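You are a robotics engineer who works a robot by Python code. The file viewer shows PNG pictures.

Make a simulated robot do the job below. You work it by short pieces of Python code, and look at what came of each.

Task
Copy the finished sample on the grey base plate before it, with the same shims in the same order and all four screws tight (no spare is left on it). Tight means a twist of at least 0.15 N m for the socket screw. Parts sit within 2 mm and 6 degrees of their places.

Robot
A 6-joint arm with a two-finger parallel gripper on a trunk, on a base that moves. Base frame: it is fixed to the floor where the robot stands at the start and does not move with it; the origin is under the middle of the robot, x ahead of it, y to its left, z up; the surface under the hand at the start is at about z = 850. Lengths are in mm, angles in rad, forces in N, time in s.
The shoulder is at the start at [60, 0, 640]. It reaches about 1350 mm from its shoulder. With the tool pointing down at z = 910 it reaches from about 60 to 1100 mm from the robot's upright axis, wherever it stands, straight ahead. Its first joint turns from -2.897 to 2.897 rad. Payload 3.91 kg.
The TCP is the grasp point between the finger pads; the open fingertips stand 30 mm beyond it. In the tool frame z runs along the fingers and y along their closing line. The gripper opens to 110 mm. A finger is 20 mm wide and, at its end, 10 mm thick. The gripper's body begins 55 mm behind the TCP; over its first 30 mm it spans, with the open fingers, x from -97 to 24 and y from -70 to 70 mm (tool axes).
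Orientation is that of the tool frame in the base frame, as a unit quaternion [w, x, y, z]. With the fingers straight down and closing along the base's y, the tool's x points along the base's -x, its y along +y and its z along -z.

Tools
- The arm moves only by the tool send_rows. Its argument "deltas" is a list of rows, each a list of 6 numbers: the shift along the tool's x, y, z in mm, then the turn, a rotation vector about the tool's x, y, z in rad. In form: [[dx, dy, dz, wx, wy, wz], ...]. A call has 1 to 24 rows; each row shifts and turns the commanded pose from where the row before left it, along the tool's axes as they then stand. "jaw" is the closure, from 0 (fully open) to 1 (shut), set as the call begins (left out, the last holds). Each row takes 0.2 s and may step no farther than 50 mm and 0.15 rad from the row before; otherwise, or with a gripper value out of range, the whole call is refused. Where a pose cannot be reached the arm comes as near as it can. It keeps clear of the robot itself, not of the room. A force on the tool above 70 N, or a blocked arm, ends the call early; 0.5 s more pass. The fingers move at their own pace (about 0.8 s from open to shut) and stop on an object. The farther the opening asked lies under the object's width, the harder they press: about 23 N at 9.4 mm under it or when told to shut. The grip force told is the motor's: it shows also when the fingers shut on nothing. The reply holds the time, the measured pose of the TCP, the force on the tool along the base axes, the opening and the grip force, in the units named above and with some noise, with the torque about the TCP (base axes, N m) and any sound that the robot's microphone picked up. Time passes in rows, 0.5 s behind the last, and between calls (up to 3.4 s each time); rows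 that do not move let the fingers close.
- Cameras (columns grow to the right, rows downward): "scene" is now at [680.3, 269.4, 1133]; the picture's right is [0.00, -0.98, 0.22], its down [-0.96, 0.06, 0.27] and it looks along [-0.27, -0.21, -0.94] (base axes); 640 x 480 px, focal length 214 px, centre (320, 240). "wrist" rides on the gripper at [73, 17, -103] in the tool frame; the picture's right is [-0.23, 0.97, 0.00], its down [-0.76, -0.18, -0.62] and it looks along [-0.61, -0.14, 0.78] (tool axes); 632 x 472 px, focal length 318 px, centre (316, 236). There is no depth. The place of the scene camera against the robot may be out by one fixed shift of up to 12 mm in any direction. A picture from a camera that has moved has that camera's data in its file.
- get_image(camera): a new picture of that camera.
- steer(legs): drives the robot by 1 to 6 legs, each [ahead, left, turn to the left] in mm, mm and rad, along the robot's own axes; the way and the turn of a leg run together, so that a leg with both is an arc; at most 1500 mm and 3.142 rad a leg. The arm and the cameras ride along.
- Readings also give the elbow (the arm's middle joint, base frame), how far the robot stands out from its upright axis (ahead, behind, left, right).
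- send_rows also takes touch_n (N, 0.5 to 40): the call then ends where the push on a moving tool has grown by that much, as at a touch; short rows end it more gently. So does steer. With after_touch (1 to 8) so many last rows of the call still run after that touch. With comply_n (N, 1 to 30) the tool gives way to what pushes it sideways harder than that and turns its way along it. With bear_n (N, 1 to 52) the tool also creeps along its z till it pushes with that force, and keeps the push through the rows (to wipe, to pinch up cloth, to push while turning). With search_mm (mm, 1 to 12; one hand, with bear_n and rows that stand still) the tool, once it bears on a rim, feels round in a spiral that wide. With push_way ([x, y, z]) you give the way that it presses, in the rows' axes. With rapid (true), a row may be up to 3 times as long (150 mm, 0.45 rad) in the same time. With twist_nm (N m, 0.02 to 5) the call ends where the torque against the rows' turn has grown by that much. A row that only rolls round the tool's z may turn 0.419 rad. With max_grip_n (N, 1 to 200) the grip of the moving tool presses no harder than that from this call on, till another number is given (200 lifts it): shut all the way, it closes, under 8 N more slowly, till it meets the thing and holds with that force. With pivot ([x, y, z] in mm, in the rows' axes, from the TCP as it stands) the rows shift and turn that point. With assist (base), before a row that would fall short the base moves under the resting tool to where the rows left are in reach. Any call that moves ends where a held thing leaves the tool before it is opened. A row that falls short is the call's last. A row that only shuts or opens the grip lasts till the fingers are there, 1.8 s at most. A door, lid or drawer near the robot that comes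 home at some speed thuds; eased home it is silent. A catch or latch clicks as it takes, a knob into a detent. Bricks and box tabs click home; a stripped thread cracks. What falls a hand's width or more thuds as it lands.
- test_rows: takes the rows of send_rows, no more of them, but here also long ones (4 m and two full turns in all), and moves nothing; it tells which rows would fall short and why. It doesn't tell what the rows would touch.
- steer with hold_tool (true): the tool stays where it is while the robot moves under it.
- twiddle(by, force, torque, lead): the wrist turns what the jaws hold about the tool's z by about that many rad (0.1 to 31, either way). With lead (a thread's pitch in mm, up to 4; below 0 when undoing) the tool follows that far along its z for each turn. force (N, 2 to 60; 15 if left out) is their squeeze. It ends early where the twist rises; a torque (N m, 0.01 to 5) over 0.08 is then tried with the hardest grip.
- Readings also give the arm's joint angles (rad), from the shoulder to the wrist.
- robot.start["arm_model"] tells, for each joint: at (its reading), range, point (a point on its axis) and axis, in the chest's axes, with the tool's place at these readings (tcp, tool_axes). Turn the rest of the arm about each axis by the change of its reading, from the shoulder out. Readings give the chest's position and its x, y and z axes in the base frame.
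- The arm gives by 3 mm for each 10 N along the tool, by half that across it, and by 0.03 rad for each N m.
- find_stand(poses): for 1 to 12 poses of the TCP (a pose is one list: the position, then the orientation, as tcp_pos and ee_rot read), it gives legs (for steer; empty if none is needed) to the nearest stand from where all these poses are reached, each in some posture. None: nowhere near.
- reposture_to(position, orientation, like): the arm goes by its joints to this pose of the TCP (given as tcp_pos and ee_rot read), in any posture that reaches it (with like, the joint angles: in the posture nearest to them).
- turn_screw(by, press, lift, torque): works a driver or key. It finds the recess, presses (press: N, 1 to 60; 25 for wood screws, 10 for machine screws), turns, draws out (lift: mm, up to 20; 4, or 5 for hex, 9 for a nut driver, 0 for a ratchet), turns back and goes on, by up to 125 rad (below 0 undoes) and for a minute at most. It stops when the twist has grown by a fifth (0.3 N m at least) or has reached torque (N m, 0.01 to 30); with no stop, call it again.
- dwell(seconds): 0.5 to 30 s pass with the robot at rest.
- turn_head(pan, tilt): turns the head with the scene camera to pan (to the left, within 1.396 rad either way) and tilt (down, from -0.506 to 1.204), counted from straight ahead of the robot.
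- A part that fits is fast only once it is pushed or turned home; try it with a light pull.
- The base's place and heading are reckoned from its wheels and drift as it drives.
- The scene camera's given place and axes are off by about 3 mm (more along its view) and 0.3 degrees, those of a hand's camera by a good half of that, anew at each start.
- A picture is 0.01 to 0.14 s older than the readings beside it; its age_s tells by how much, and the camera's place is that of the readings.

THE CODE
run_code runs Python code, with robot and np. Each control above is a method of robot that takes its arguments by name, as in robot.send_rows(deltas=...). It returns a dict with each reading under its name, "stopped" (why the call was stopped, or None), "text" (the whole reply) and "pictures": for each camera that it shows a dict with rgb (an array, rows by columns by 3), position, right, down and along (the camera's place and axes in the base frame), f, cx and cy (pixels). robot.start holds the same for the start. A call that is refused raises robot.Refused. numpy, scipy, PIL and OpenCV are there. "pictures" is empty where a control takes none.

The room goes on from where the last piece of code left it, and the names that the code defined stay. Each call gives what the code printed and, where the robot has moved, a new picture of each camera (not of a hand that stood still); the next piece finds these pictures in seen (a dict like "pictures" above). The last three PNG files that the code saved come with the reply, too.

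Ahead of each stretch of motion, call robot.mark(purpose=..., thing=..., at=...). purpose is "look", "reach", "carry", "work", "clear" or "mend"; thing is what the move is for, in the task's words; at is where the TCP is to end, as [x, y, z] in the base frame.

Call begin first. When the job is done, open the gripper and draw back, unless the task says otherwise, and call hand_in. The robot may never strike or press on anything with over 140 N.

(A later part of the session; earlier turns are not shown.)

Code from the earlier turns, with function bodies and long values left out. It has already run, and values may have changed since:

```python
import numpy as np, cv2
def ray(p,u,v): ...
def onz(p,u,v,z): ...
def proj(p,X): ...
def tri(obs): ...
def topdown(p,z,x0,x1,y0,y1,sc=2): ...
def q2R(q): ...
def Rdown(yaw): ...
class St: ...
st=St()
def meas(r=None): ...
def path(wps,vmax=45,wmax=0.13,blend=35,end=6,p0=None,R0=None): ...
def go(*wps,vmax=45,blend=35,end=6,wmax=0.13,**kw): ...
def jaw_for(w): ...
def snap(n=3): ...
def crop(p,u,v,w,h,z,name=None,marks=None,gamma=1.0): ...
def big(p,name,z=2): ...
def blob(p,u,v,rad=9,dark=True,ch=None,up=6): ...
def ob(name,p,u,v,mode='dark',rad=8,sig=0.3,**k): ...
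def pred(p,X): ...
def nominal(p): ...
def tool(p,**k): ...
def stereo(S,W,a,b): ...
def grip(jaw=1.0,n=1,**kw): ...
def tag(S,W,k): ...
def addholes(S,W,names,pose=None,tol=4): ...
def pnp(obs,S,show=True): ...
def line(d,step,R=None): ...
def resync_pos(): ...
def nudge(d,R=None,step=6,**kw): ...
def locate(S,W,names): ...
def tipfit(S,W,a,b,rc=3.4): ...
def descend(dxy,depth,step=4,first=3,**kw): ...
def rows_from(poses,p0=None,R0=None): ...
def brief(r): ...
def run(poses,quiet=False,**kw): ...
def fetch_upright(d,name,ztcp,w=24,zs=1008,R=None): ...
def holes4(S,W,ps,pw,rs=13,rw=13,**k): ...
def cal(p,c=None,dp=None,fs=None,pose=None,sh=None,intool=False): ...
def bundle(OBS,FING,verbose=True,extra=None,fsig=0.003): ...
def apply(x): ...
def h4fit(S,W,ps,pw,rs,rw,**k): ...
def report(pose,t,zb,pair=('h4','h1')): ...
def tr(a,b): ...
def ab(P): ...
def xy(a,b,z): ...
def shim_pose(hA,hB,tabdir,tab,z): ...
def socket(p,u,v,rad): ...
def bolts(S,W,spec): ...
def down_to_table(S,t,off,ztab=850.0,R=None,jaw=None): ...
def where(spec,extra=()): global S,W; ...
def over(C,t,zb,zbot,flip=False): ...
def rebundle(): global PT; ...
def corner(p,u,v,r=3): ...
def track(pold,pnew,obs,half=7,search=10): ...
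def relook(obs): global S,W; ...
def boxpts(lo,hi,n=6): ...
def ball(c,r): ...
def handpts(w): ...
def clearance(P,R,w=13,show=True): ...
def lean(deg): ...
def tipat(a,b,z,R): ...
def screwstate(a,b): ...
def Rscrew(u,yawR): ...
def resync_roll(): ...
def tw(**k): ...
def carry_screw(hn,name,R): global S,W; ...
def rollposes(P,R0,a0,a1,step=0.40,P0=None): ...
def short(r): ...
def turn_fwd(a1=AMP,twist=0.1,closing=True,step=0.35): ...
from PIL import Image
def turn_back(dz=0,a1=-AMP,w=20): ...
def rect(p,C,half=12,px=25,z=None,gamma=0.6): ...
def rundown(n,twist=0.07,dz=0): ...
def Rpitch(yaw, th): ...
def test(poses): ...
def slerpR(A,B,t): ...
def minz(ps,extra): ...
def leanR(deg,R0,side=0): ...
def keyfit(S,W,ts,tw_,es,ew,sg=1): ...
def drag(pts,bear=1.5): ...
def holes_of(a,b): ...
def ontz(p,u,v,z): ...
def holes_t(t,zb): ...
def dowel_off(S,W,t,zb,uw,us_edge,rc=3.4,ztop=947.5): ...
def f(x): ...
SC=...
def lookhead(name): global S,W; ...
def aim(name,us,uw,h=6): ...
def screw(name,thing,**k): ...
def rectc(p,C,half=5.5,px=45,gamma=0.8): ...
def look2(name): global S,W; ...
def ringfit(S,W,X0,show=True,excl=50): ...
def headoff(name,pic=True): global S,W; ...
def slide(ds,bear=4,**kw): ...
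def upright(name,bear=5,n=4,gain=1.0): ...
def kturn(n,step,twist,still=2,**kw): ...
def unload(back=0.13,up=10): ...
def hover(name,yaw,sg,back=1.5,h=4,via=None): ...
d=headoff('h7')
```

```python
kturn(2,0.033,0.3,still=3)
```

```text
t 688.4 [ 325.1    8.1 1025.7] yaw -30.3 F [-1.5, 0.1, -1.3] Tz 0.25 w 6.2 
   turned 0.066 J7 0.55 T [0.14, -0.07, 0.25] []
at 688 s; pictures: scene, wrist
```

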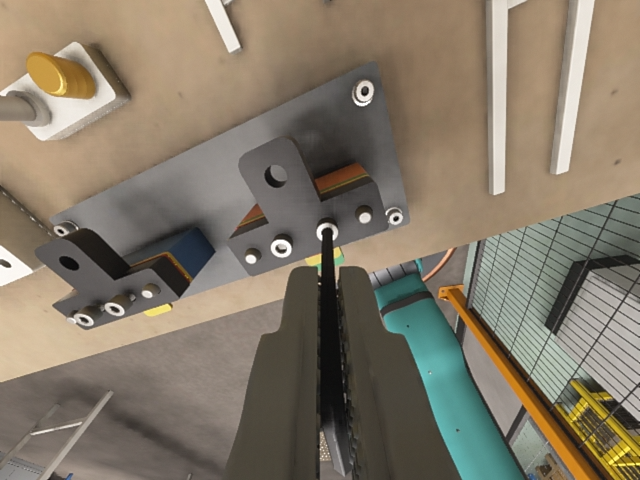

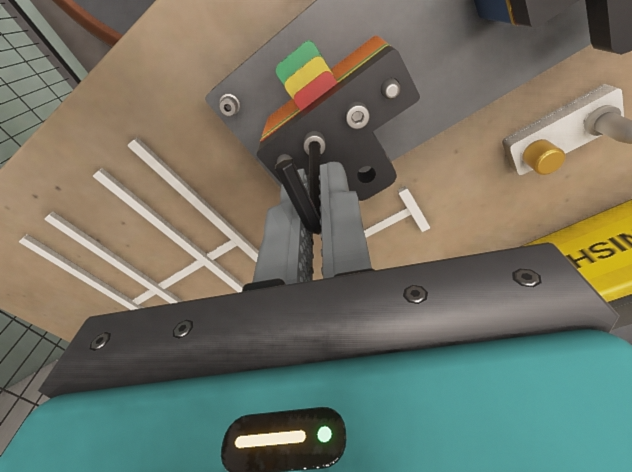

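```python
cand=[l for l in st.log if abs(l['scene']['tcp'][2]-1025.8)<0.15 or abs(l['scene']['tcp'][2]-1026.3)<0.15]
l1=cand[0];l2=cand[-1]
ims=[]
for k in('h3','h2'):
    ims.append(np.hstack([rectc(p,SC[k],half=7,px=24) for p in(l1['wrist'],l1['scene'],l2['wrist'])]))
Image.fromarray(np.vstack(ims)).save('a.png')
```

```text
code199:3: RuntimeWarning: invalid value encountered in divide
  lo,hi=np.percentile(g,1),np.percentile(g,99);a=np.clip((a-lo)/(hi-lo),0,1)**gamma*255
code199:4: RuntimeWarning: invalid value encountered in cast
  return a.astype(np.uint8)
at 688 s; pictures: a.png
```

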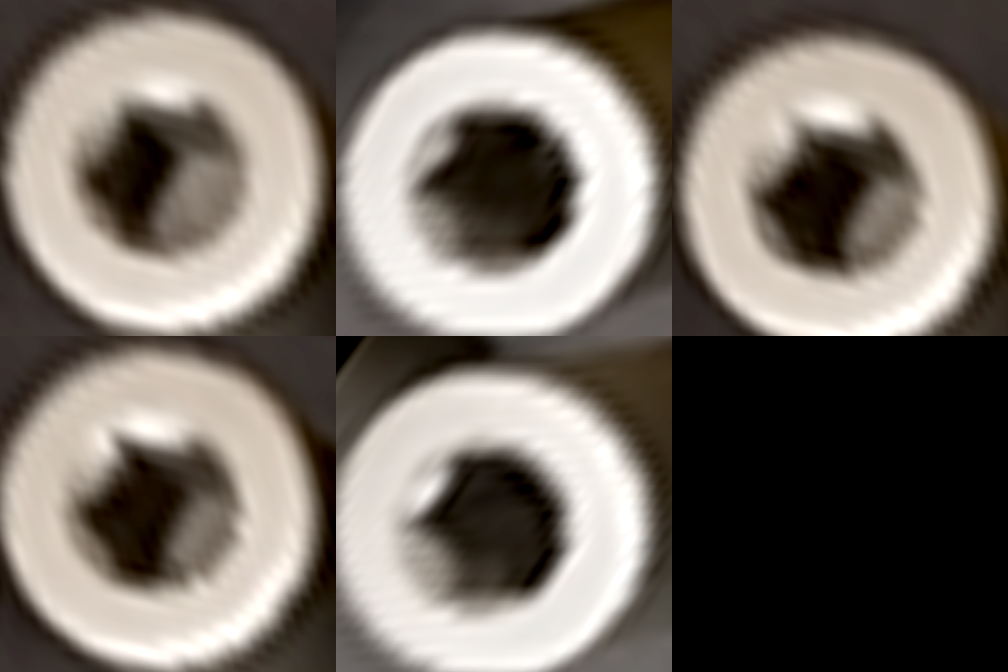

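```python
robot.mark(purpose="carry",thing="hex key, to the first screw of the blue stack",at=[350.4,165.8,1038])
unload()
tip=np.array([0.5,0.1,80.4]);KT=np.radians(1.0)
SC['h3']=np.array([350.4,165.8,953.7]);SC['h2']=np.array([355.0,195.3,953.7])
if not st.last['stopped']:
    yw=np.radians(149);Ri=Rpitch(yw,np.radians(2.6)-KT);Pt=SC['h3']+Rdown(yw)@[1.2,0,-6]-Ri@tip;print(Pt)
    ps=path([(st.cp+[1,6,14],Rdown(np.radians(-15))),((st.cp+Pt)/2+[0,0,14],Rdown(np.radians(60))),(Pt+[0,-4,9],Rdown(np.radians(141))),(Pt,Ri)],vmax=45,wmax=0.148,blend=8)
    print(len(ps));run(ps);print(st.last['joint angles'])
    d=headoff('h3')
```

```text
t 690.5 tcp [ 326.6    8.6 1035.5] yaw -23.32 zaxis [-0.0012, 0.0043, -1.0] F [0.7, -0.4, -1.1] T [-0.02, 0.02, 0.02] w 5.6 g 22.8 stop: None
   >> stops so far: 1, the hardest at 77 N
[ 349.13  166.68 1040.05]
24
t 695.8 tcp [ 349.3  166.  1041. ] yaw 149.04 zaxis [0.0196, -0.0116, -0.9997] F [-0.3, 0.4, -1.0] T [0.0, -0.02, 0.0] w 5.6 g 22.9 stop: None
   >> stops so far: 1, the hardest at 77 N
   err [ 0.17 -0.68  0.95] [0.0027, 0.0044, 0.0007]
[-0.536, -0.449, 0.0, 2.009, -0.021, 1.571, -2.065]
ring [-1.72  0.1  86.8   6.4 ] n 49 rms 0.11
head [349.48 165.79 954.18] head - tip [-1.77  1.07 -6.45]
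crop None u0 300 v0 214 z 16
crop None u0 294 v0 118 z 16
at 696 s; pictures: scene, wrist, a.png
```

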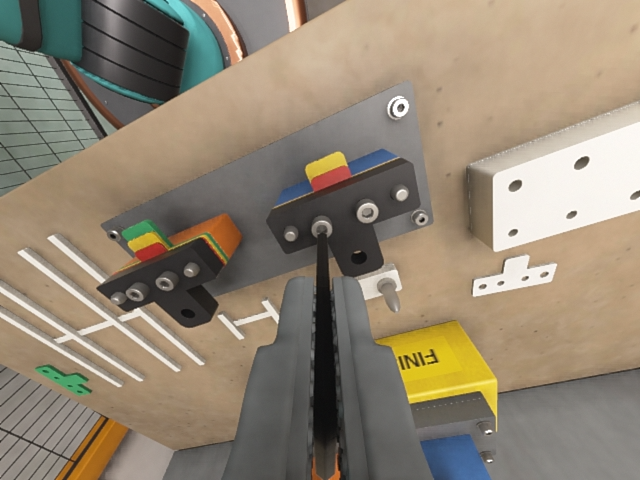

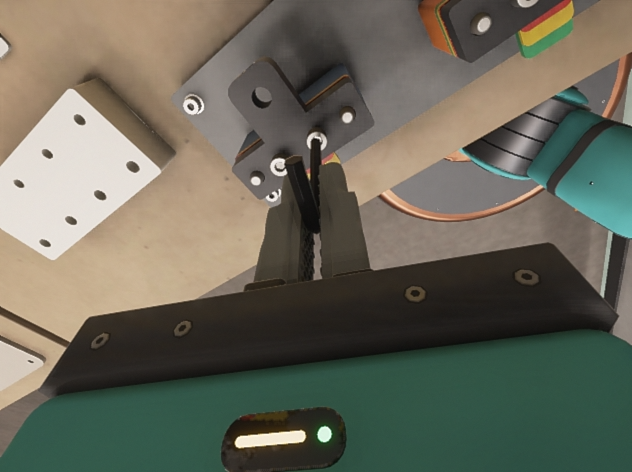

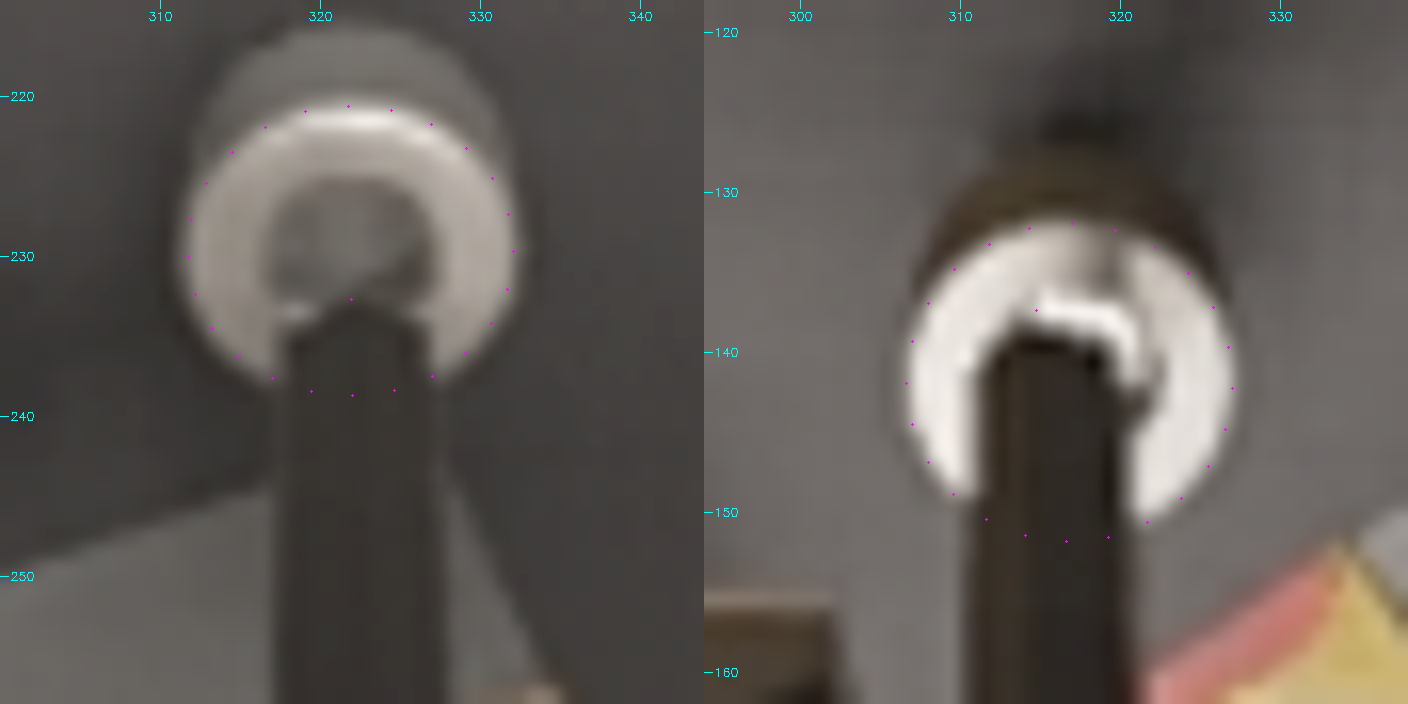

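```python
def insert(name,sg=1,d=None,tries=4):
    if d is None: d=headoff(name,False)
    R=meas()[1];u=-sg*R[:2,0]/np.linalg.norm(R[:2,0])
    assert np.linalg.norm(d[:2])<5 and -10<d[2]<0
    r=descend((d[:2]-0.8*u)*0.8,-d[2]+5.5,step=1.2,first=min(3,max(1,-d[2]-2.5)),touch_n=3,quiet=True)
    for k in range(tries):
        d=headoff(name,k==tries-1)
        if d[2]>0.2: break
        assert np.linalg.norm(d[:2])<4.5
        al=d[:2]@u;pe=d[:2]-al*u
        if al<-0.3: ds=[(0,0)]+[tuple((pe+(al-0.6)*u)/3)]*3+[tuple(u*0.4)]*3+[(0,0)]*3
        else: ds=[(0,0)]+[tuple((pe*1.1+0.25*al*u)/3)]*3+[tuple(u*(0.75*al+0.5)/3)]*3+[(0,0)]*3
        slide(ds,bear=3.5)
    else:
        d=headoff(name,True)
        if d[2]<=0.2: print('NOT IN');return False
    upright(name);d=headoff(name,True)
    return d[2]>2.8
ok=insert('h3',1,d);print(ok)
```

```text
ring [-0.88 -0.4  81.29  6.39] n 49 rms 0.14
head [349.65 165.65 953.71] head - tip [-0.9   1.13 -0.92]
t 699.7 tcp [ 347.9  167.  1032.2] yaw 149.04 zaxis [0.021, -0.0141, -0.9997] F [0.9, -1.2, -0.5] T [-0.06, -0.06, 0.0] w 5.6 g 23.5 stop: None
   >> mean force: [0.22, -0.27, 0.33]
   >> stops so far: 1, the hardest at 77 N
ring [ 0.22  0.06 77.59  6.44] n 45 rms 0.22
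head [349.69 165.73 954.64] head - tip [-0.28  0.21  2.81]
t 701.1 tcp [ 349.5  165.4 1031.3] yaw 148.90 zaxis [0.0074, 0.0042, -1.0] F [1.5, 0.2, 4.7] T [0.04, -0.11, 0.03] w 5.6 g 22.6 stop: None
   >> mean force: [0.46, -0.09, 5.18]
   >> stops so far: 1, the hardest at 77 N
ring [ 0.39  0.04 76.46  6.38] n 38 rms 0.19
head [350.38 165.49 954.85] head - tip [-0.09  0.09  3.94]
crop None u0 300 v0 214 z 16
crop None u0 294 v0 118 z 16
True
at 701 s; pictures: scene, wrist, a.png
```

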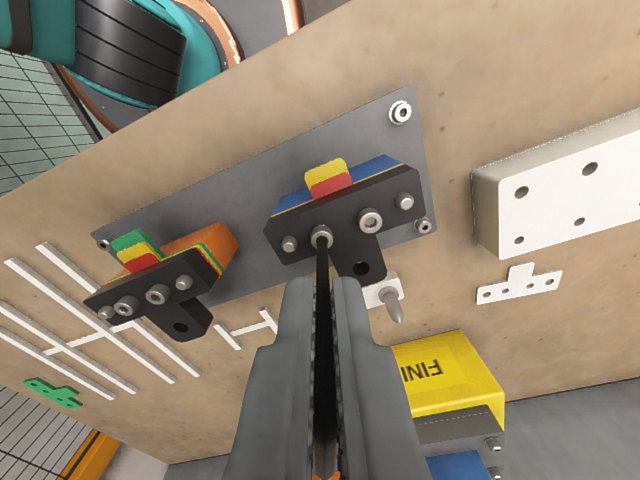

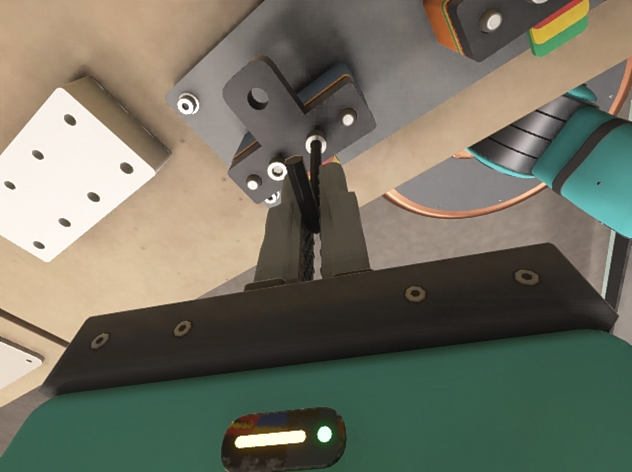

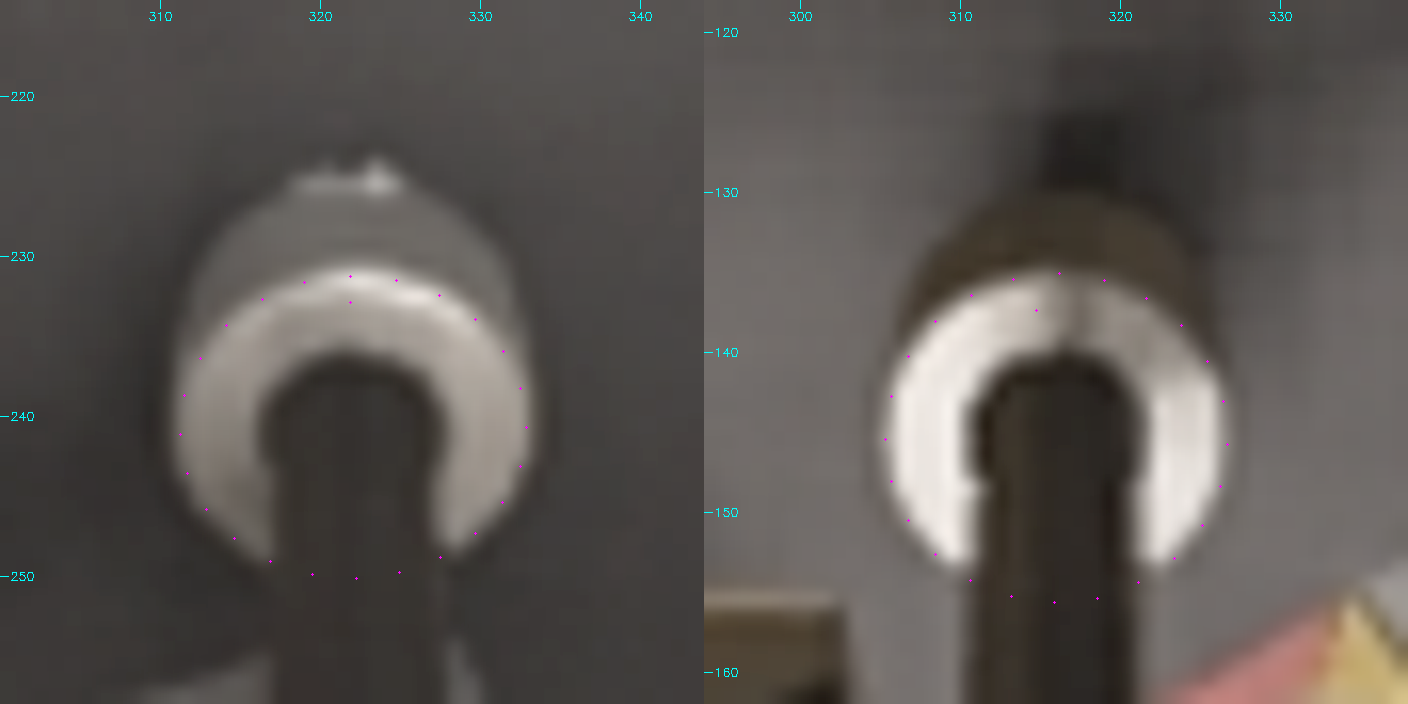

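```python
TURN={'h3':1.4,'h2':1.4}
def yawof(R): return np.arctan2(-R[0,1],R[1,1])
def stroke(name,step=0.3,twist=0.15,maxrot=9,bear=3):
    j0=st.last['joint angles'][6];rot=min(2.92-j0,maxrot);n=int(np.ceil(rot/step));assert n<=24
    r=robot.send_rows(deltas=[[0,0,0,0,0,rot/n]]*n,twist_nm=twist,bear_n=bear);st.last=r;short(r)
    st.cp,st.cR=meas();dj=r['joint angles'][6]-j0;TURN[name]+=dj;print('   turned %.2f total %.2f'%(dj,TURN[name]),'T',r['wrist_torque'],[l for l in r['text'].split('\n') if 'heard' in l]);return r
robot.mark(purpose="work",thing="first socket screw of the blue stack, run down with the hex key",at=[350.4,165.6,1027])
stroke('h3')
d=headoff('h3')
```

```text
t 705.3 [ 349.7  166.  1030. ] yaw -137.4 F [1.2, -1.9, 2.9] Tz 0.04 w 5.6 
   turned 5.00 total 6.40 T [-0.1, -0.05, 0.04] []
ring [-0.08  0.19 76.69  6.35] n 42 rms 0.14
head [350.54 165.95 953.32] head - tip [-0.4  -0.46  3.71]
crop None u0 297 v0 210 z 16
crop None u0 294 v0 118 z 16
at 705 s; pictures: scene, wrist, a.png
```

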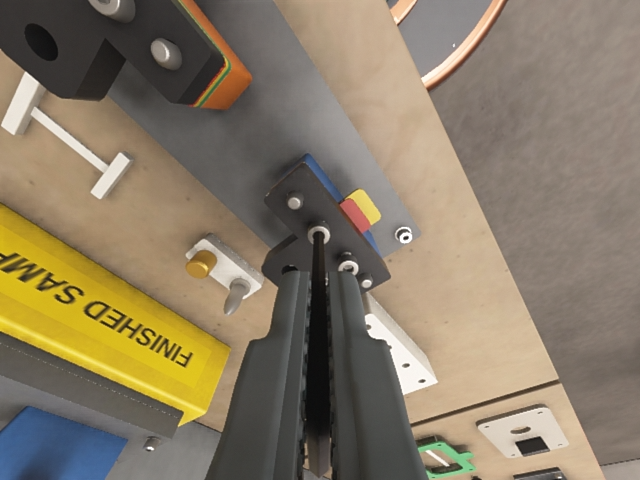

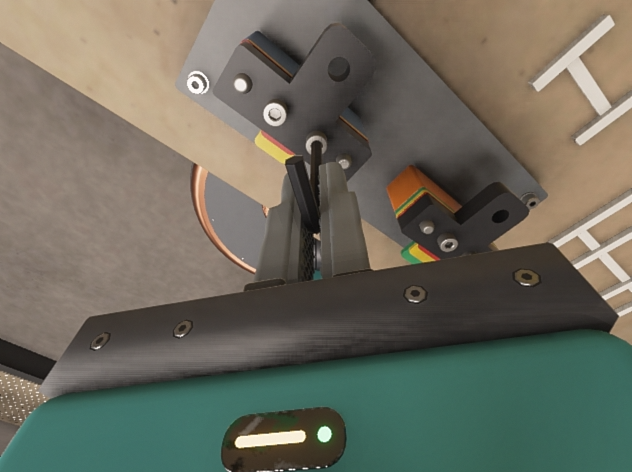

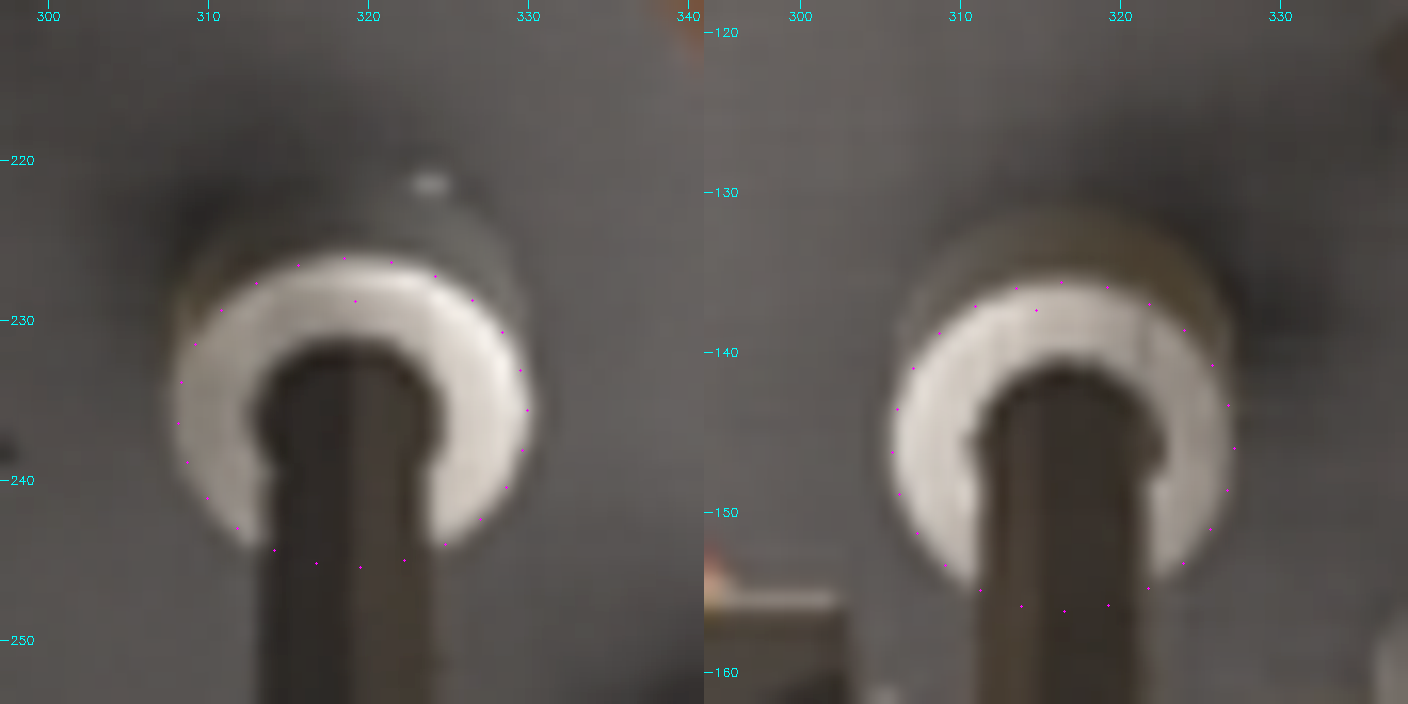

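```python
def settip():
    global tip,KT
    P,R=meas();X=R.T@(SC[CUR]-P);tip=np.array([X[0],0.1,80.4]);KT=np.radians(0.47+(X[0]+0.23)*0.68)
def rewind(name,back=np.radians(303),sg=1):
    P,R=meas();st.cp,st.cR=P.copy(),R.copy();y0=yawof(R)
    up=np.array([0,0,9.0]);ps=[(P+up*k/3,R) for k in(1,2,3)]
    R1=Rdown(y0);ps[-1]=(P+up,R1)
    n=int(np.ceil(back/0.41));ps+=[(P+up,Rdown(y0+back*(k+1)/n)) for k in range(n)]
    yw=y0+back;Ri=Rpitch(yw,sg*np.radians(2.6)-KT);Pt=SC[name]+Rdown(yw)@[sg*1.0,0,-5]-Ri@tip
    assert np.linalg.norm(Pt-P-up)<8
    ps+=[(Pt,Ri)]
    r=robot.send_rows(deltas=rows_from(ps));st.last=r;short(r);st.cp,st.cR=Pt.copy(),Ri.copy()
CUR='h3';settip();print(tip,np.degrees(KT))
rewind('h3')
ok=insert('h3');print(ok)
if ok:
    stroke('h3');d=headoff('h3');settip()
```

```text
[-0.08  0.1  80.4 ] 0.5748978960647046
t 709.2 [ 348.4  166.3 1036.2] yaw 165.5 F [-0.1, 0.1, 0.0] Tz 0.0 w 5.6 
ring [-0.65  0.06 83.64  6.4 ] n 52 rms 0.15
head [349.89 165.96 952.57] head - tip [-0.46  0.17 -3.26]
ring [-0.42  0.08 80.28  6.4 ] n 51 rms 0.21
head [350.96 166.13 953.43] head - tip [-0.33  0.11  0.11]
t 713.1 tcp [ 348.8  166.4 1030.2] yaw 165.86 zaxis [0.031, -0.0099, -0.9995] F [-0.4, -0.1, 4.4] T [-0.05, 0.0, -0.02] w 5.6 g 23.0 stop: None
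   >> mean force: [-0.23, -0.38, 2.77]
   >> stops so far: 1, the hardest at 77 N
ring [-0.61  0.2  76.62  6.42] n 39 rms 0.19
head [350.53 165.6  953.6 ] head - tip [-0.66  0.07  3.76]
t 714.5 tcp [ 350.7  166.4 1029.4] yaw 165.86 zaxis [0.0037, -0.0025, -1.0] F [0.1, -0.1, 5.0] T [-0.05, -0.07, 0.01] w 5.6 g 23.1 stop: None
   >> mean force: [0.25, -0.85, 4.92]
   >> stops so far: 1, the hardest at 77 N
ring [-0.46  0.12 76.67  6.39] n 41 rms 0.20
head [350.51 166.2  952.73] head - tip [-0.39  0.08  3.72]
crop None u0 299 v0 212 z 16
crop None u0 294 v0 118 z 16
True
t 718.9 [ 350.6  166.5 1027.4] yaw -137.4 F [0.3, -0.2, 2.4] Tz 0.01 w 5.6 
   turned 5.29 total 11.69 T [0.02, -0.05, 0.01] []
ring [-0.34  0.   76.56  6.4 ] n 43 rms 0.15
head [350.15 166.35 950.84] head - tip [-0.25 -0.11  3.84]
crop None u0 297 v0 209 z 16
crop None u0 294 v0 118 z 16
at 719 s; pictures: scene, wrist, a.png
```

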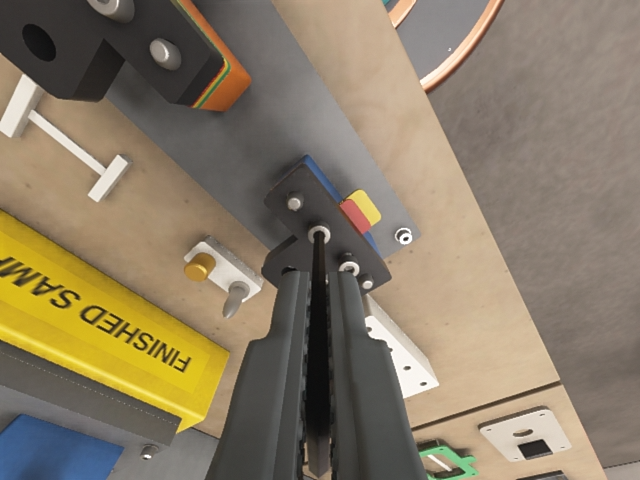

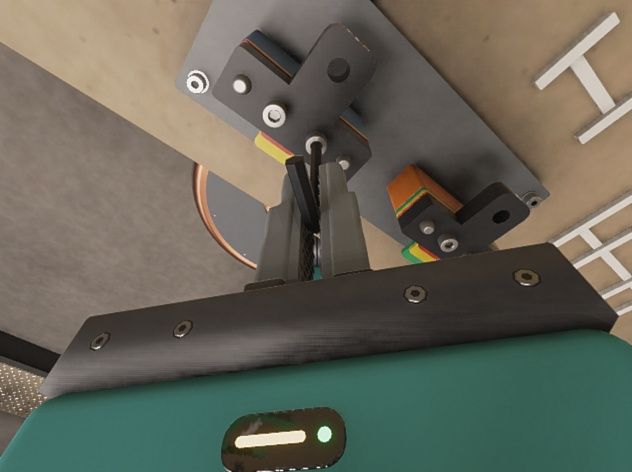

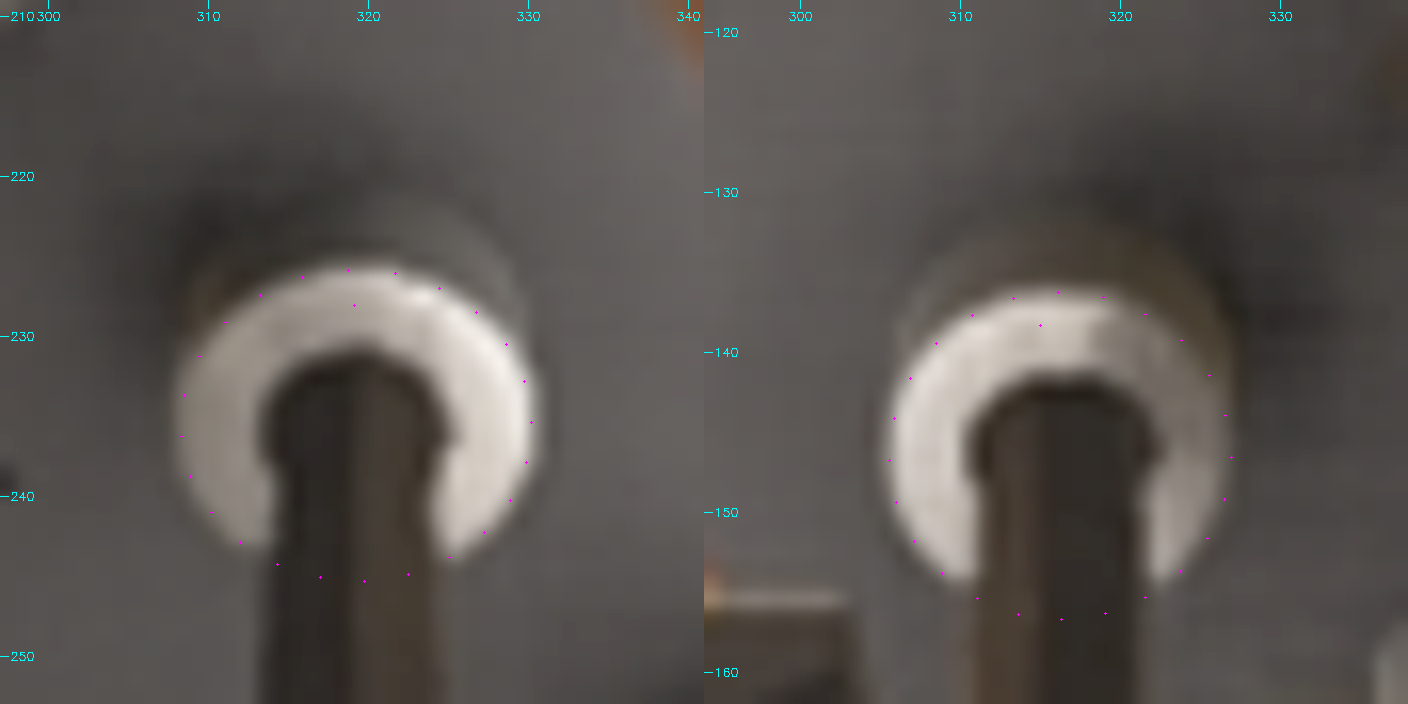

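```python
rewind('h3')
ok=insert('h3');print(ok)
if ok:
    stroke('h3');d=headoff('h3');settip();print(tip)
```

```text
t 722.8 [ 349.5  167.  1035.6] yaw 165.5 F [-1.0, 0.2, -0.3] Tz 0.02 w 5.6 
ring [-2.06 -0.47 84.26  6.41] n 52 rms 0.17
head [350.47 167.61 951.32] head - tip [-1.39  0.96 -3.91]
ring [-0.42  1.16 81.48  6.35] n 49 rms 0.18
head [351.46 166.64 952.56] head - tip [-0.3  -1.01 -1.08]
t 726.5 tcp [ 346.4  166.3 1028.3] yaw 165.64 zaxis [0.0377, -0.0047, -0.9993] F [0.6, 1.8, 4.3] T [0.16, -0.08, 0.02] w 5.6 g 22.9 stop: None
   >> mean force: [0.08, 0.02, 0.93]
   >> stops so far: 1, the hardest at 77 N
ring [-0.2  -0.03 76.43  6.39] n 39 rms 0.24
head [349.09 166.01 951.92] head - tip [0.02 0.11 3.98]
t 727.9 tcp [ 350.   167.2 1028.5] yaw 165.75 zaxis [-0.0027, -0.0057, -1.0] F [0.4, -0.2, 2.8] T [-0.06, -0.04, 0.0] w 5.6 g 23.0 stop: None
   >> mean force: [-0.01, 0.73, 4.95]
   >> stops so far: 1, the hardest at 77 N
ring [-0.27 -0.17 76.46  6.33] n 39 rms 0.19
head [349.57 166.99 952.04] head - tip [0.15 0.26 3.93]
crop None u0 299 v0 212 z 16
crop None u0 294 v0 118 z 16
True
t 732.3 [ 350.5  166.5 1027.5] yaw -137.5 F [-0.2, 1.6, 2.2] Tz 0.01 w 5.6 
   turned 5.29 total 16.98 T [0.15, 0.04, 0.01] []
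ring [-0.09 -0.06 76.53  6.42] n 40 rms 0.18
head [350.59 166.4  950.97] head - tip [0.07 0.29 3.87]
crop None u0 297 v0 209 z 16
crop None u0 294 v0 118 z 16
[-0.09  0.1  80.4 ]
at 732 s; pictures: scene, wrist, a.png
```

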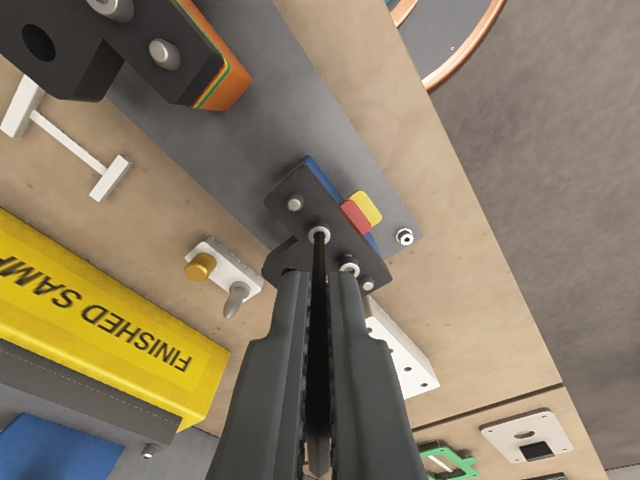

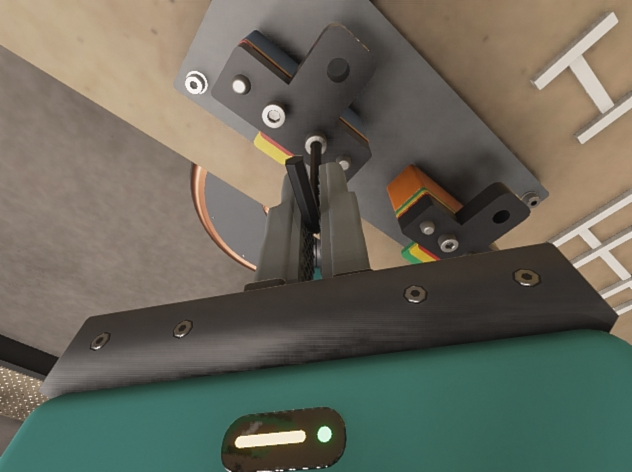

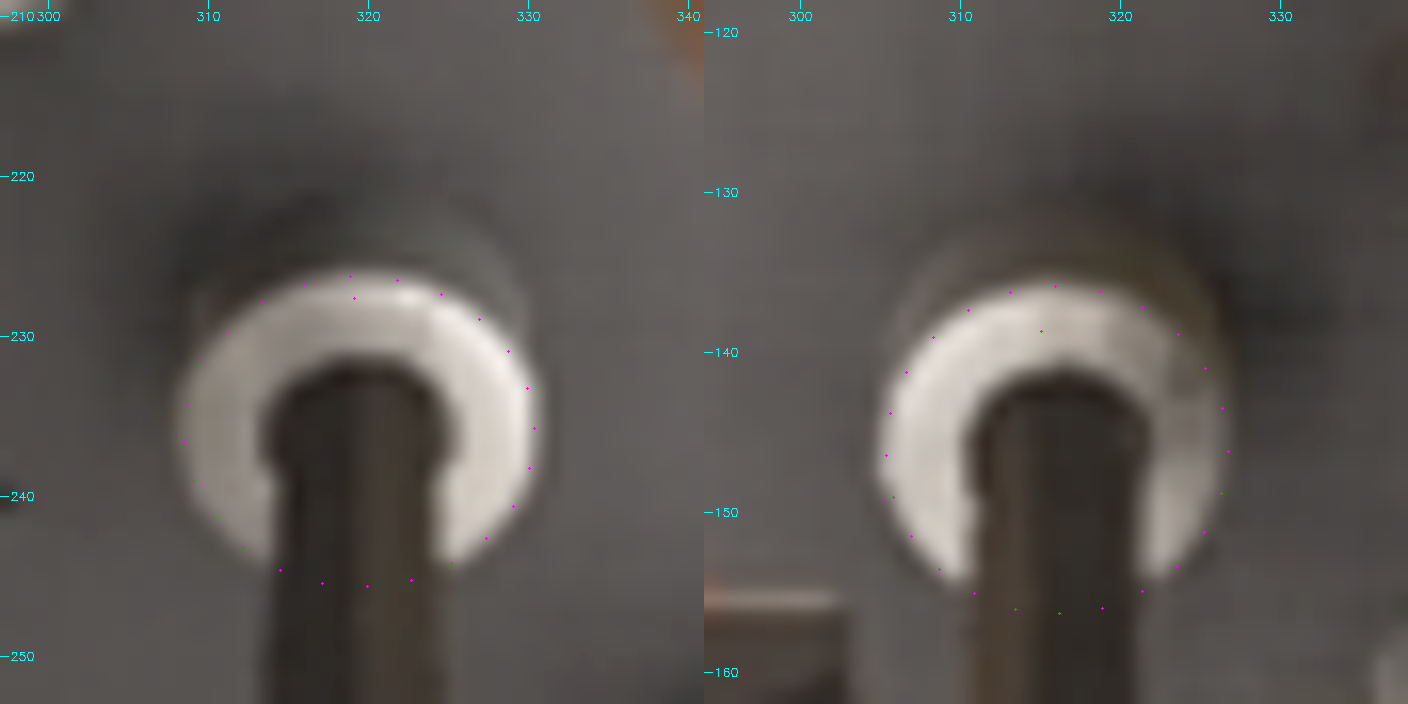

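```python
rewind('h3')
ok=insert('h3');print(ok)
if ok:
    for i in range(3):
        if 2.92-st.last['joint angles'][6]<0.1: break
        r=stroke('h3',step=0.1,twist=0.12,maxrot=2.39)
        if r['stopped']: break
    d=headoff('h3');settip();print(tip)
```

```text
t 736.1 [ 348.9  167.4 1036.6] yaw 165.4 F [0.1, 1.2, -0.1] Tz 0.03 w 5.6 
ring [-1.26 -0.35 85.59  6.41] n 51 rms 0.17
head [350.33 166.52 951.01] head - tip [-0.87  0.63 -5.23]
ring [-1.53  0.84 81.28  6.39] n 48 rms 0.18
head [349.72 164.96 950.51] head - tip [-1.56 -0.36 -0.93]
t 739.9 tcp [ 347.7  167.7 1028.8] yaw 165.98 zaxis [0.031, -0.0099, -0.9995] F [1.0, -1.6, -0.6] T [-0.07, 0.01, 0.01] w 5.6 g 23.0 stop: None
   >> mean force: [0.35, -0.83, -0.14]
   >> stops so far: 1, the hardest at 77 N
ring [-0.01  0.14 77.68  6.39] n 44 rms 0.21
head [350.07 166.8  951.17] head - tip [-0.02 -0.03  2.73]
t 741.3 tcp [ 348.8  167.4 1029.2] yaw 165.99 zaxis [0.0097, -0.0032, -0.9999] F [2.0, 0.3, 5.4] T [0.01, -0.11, 0.02] w 5.6 g 23.2 stop: None
   >> mean force: [1.75, 0.05, 5.74]
   >> stops so far: 1, the hardest at 77 N
ring [ 0.02  0.1  76.37  6.41] n 40 rms 0.21
head [349.53 167.05 952.83] head - tip [ 0.06 -0.02  4.03]
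crop None u0 299 v0 212 z 16
crop None u0 294 v0 118 z 16
True
t 746.7 [ 349.   167.3 1028.7] yaw 28.6 F [2.6, 0.0, 2.7] Tz 0.0 w 5.6 
   turned 2.39 total 19.38 T [-0.02, -0.15, 0.0] []
t 752.0 [ 349.9  166.  1026.9] yaw -108.5 F [1.4, -0.1, 3.4] Tz 0.02 w 5.6 
   turned 2.40 total 21.77 T [0.04, -0.04, 0.02] []
t 753.5 [ 350.1  165.9 1026.8] yaw -137.2 F [1.3, -0.2, 2.0] Tz 0.05 w 5.6 
   turned 0.50 total 22.27 T [0.0, -0.07, 0.05] []
ring [-0.17  0.12 76.62  6.38] n 44 rms 0.12
head [350.17 165.41 950.19] head - tip [-0.05 -0.06  3.78]
crop None u0 297 v0 209 z 16
crop None u0 294 v0 118 z 16
[-0.17  0.1  80.4 ]
at 753 s; pictures: scene, wrist, a.png
```

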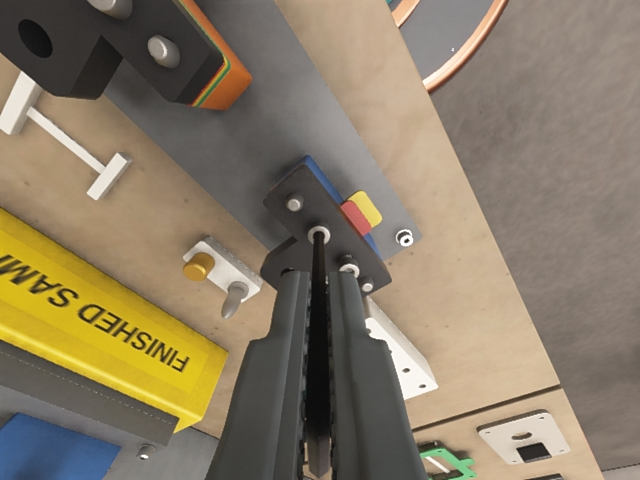

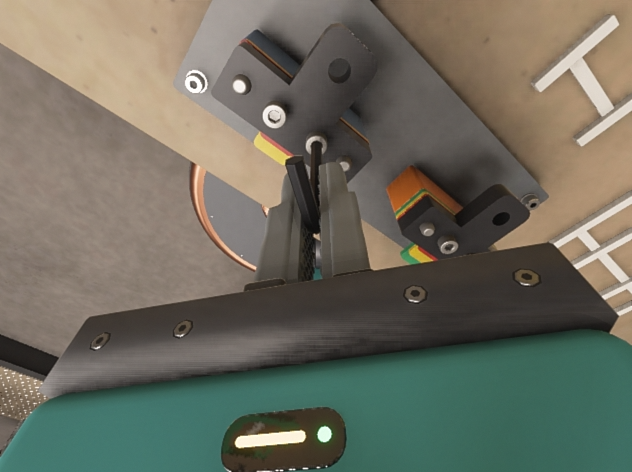

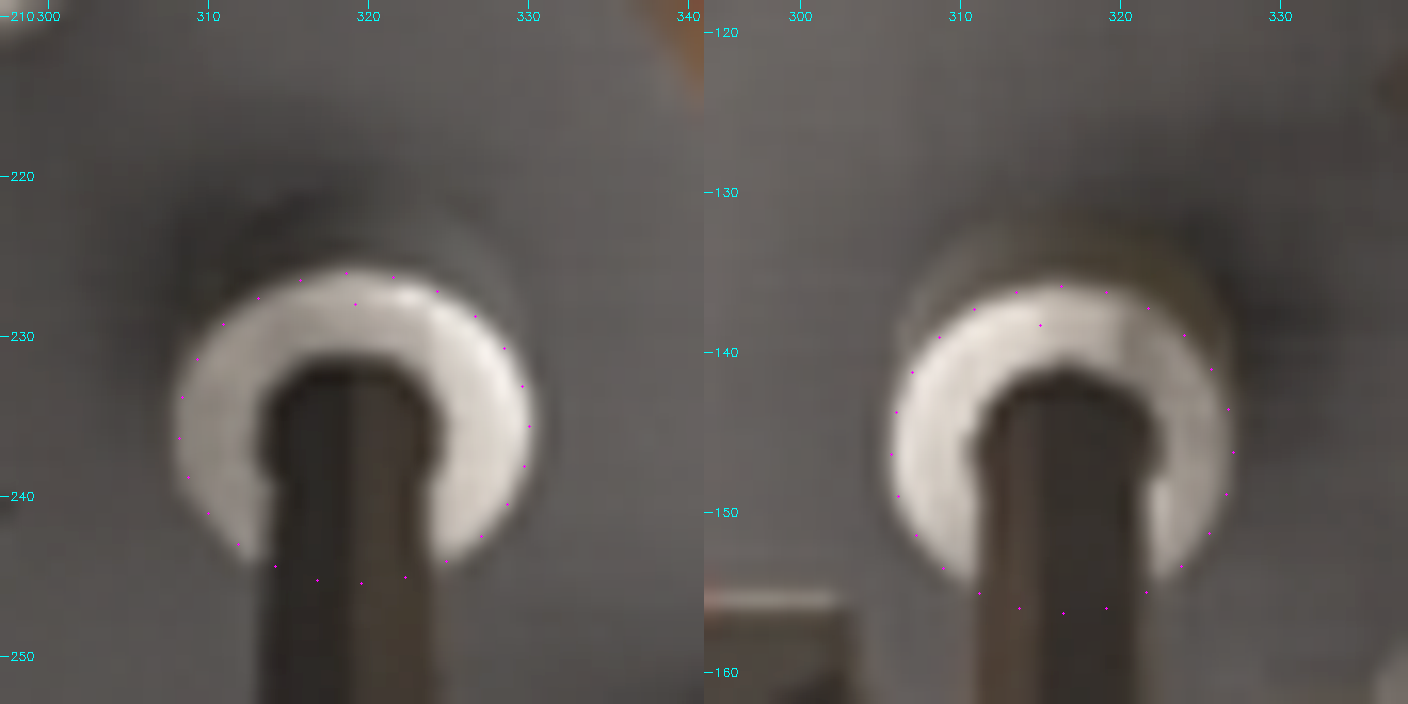

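```python
rewind('h3')
ok=insert('h3');print(ok)
if ok:
    for i in range(3):
        if 2.92-st.last['joint angles'][6]<0.1: break
        r=stroke('h3',step=0.1,twist=0.12,maxrot=2.39)
        if r['stopped']: break
    d=headoff('h3');settip();print(tip)
```

```text
t 757.2 [ 346.2  167.3 1035. ] yaw 165.9 F [-0.5, 0.1, 0.7] Tz 0.0 w 5.6 
ring [ 0.36  0.46 85.08  6.39] n 50 rms 0.15
head [349.07 165.93 949.98] head - tip [ 0.57 -0.52 -4.66]
ring [-1.8  -0.17 81.27  6.42] n 48 rms 0.17
head [349.74 166.57 950.31] head - tip [-1.48  0.66 -0.93]
t 760.9 tcp [ 347.9  165.9 1026.8] yaw 166.22 zaxis [0.031, -0.0098, -0.9995] F [0.0, -0.4, 0.5] T [-0.03, 0.01, -0.01] w 5.6 g 23.3 stop: None
   >> mean force: [0.19, -0.75, -0.28]
   >> stops so far: 1, the hardest at 77 N
ring [-0.13  0.15 77.52  6.42] n 42 rms 0.17
head [350.15 165.02 949.31] head - tip [-0.06 -0.03  2.88]
t 762.2 tcp [ 350.5  165.5 1026.4] yaw 166.33 zaxis [0.0057, -0.0027, -1.0] F [0.3, 0.2, 4.8] T [0.03, 0.01, 0.0] w 5.6 g 22.9 stop: None
   >> mean force: [-0.07, -0.31, 5.05]
   >> stops so far: 1, the hardest at 77 N
ring [-0.11  0.08 76.34  6.39] n 38 rms 0.18
head [350.81 165.24 950.06] head - tip [0.04 0.01 4.06]
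crop None u0 299 v0 212 z 16
crop None u0 294 v0 118 z 16
True
t 767.5 [ 350.8  165.7 1025.9] yaw 29.2 F [0.9, -0.8, 2.8] Tz 0.01 w 5.6 
   turned 2.39 total 24.66 T [-0.09, -0.01, 0.01] []
t 769.6 [ 349.6  165.4 1025.7] yaw -6.1 F [0.8, -0.4, 0.3] Tz 0.01 w 5.6 stopped in row 7: the torque grew by the amount asked; the commanded pose is now the measured one
   turned 0.61 total 25.27 T [-0.03, -0.01, 0.01] []
ring [-0.07 -0.15 76.55  6.38] n 41 rms 0.15
head [349.68 165.7  949.15] head - tip [-0.13 -0.26  3.85]
crop None u0 305 v0 206 z 16
crop None u0 294 v0 118 z 16
[-0.07  0.1  80.4 ]
at 770 s; pictures: scene, wrist, a.png
```

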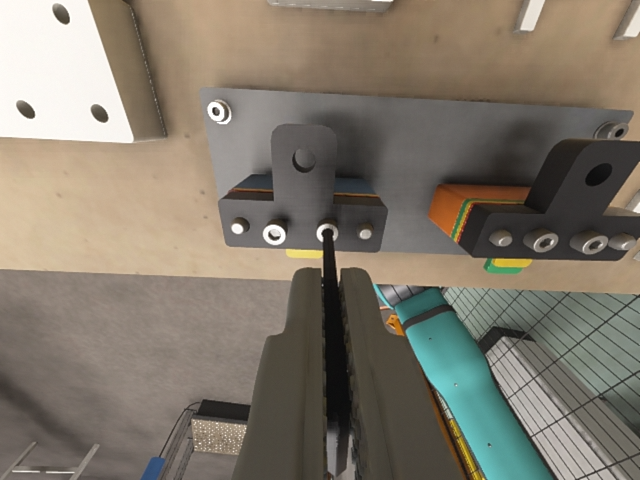

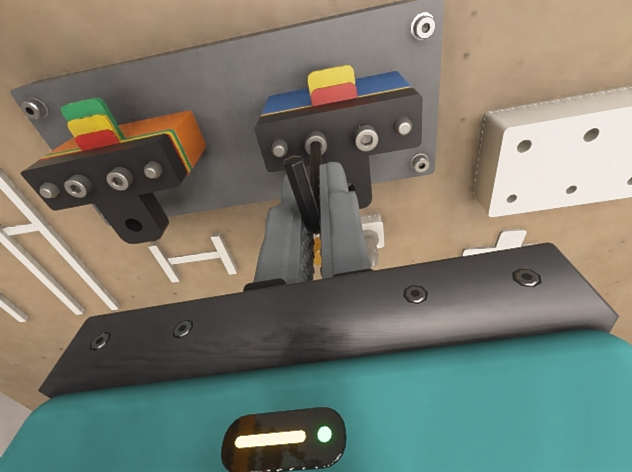

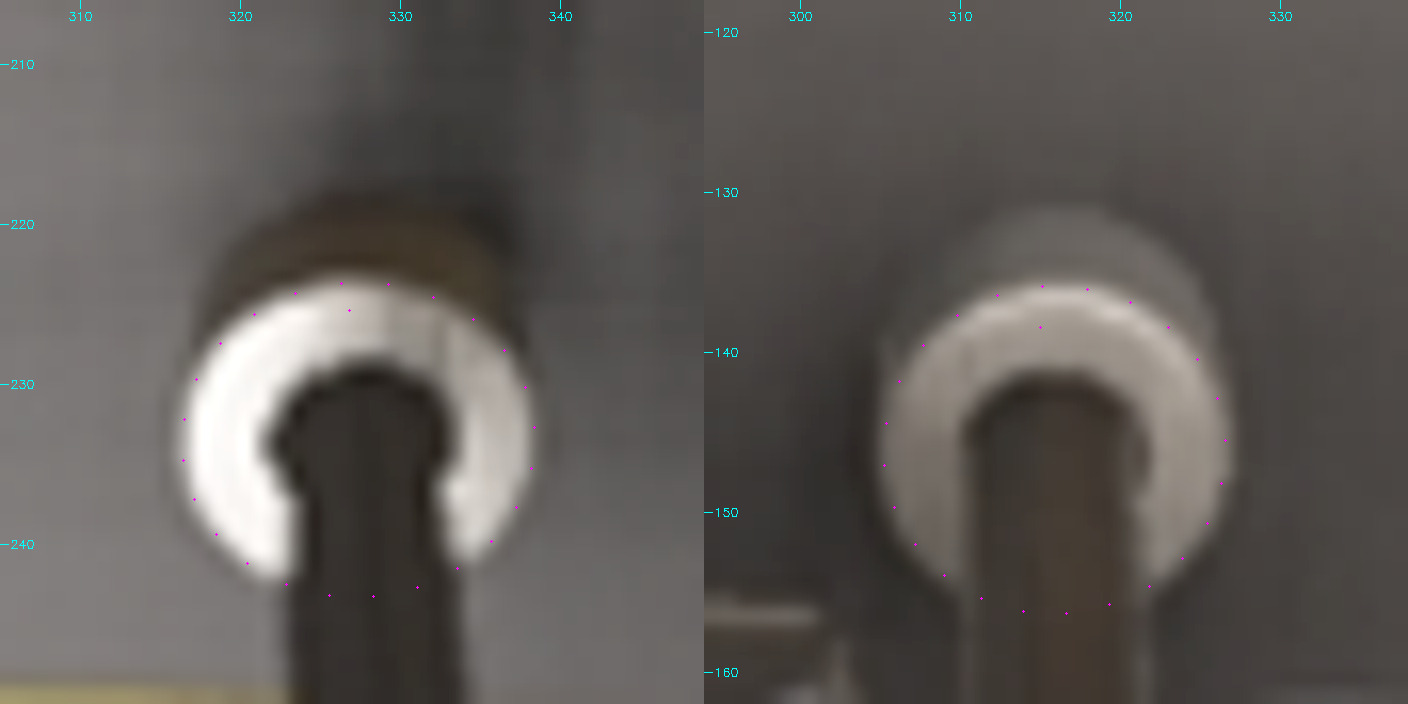

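```python
robot.mark(purpose="work",thing="first socket screw of the blue stack, tightened with the hex key",at=[float(x) for x in st.cp])
r=kturn(12,0.05,0.25)
if r['stopped']:
    need=max(0.0,0.25-r['wrist_torque'][2])/1.9
    kturn(2,min(need,0.09)/2,0.3,still=3)
```

```text
t 773.0 [ 349.7  165.4 1025.7] yaw -23.5 F [1.2, 0.6, -0.1] Tz 0.15 w 6.0 stopped in row 7: the torque grew by the amount asked; the commanded pose is now the measured one
   turned 0.305 J7 0.927 T [0.13, -0.03, 0.15] []
t 774.4 [ 350.5  166.3 1025.9] yaw -26.4 F [-1.1, -0.1, -1.1] Tz 0.21 w 6.4 
   turned 0.049 J7 0.976 T [0.16, 0.03, 0.21] []
at 774 s; pictures: scene, wrist
```

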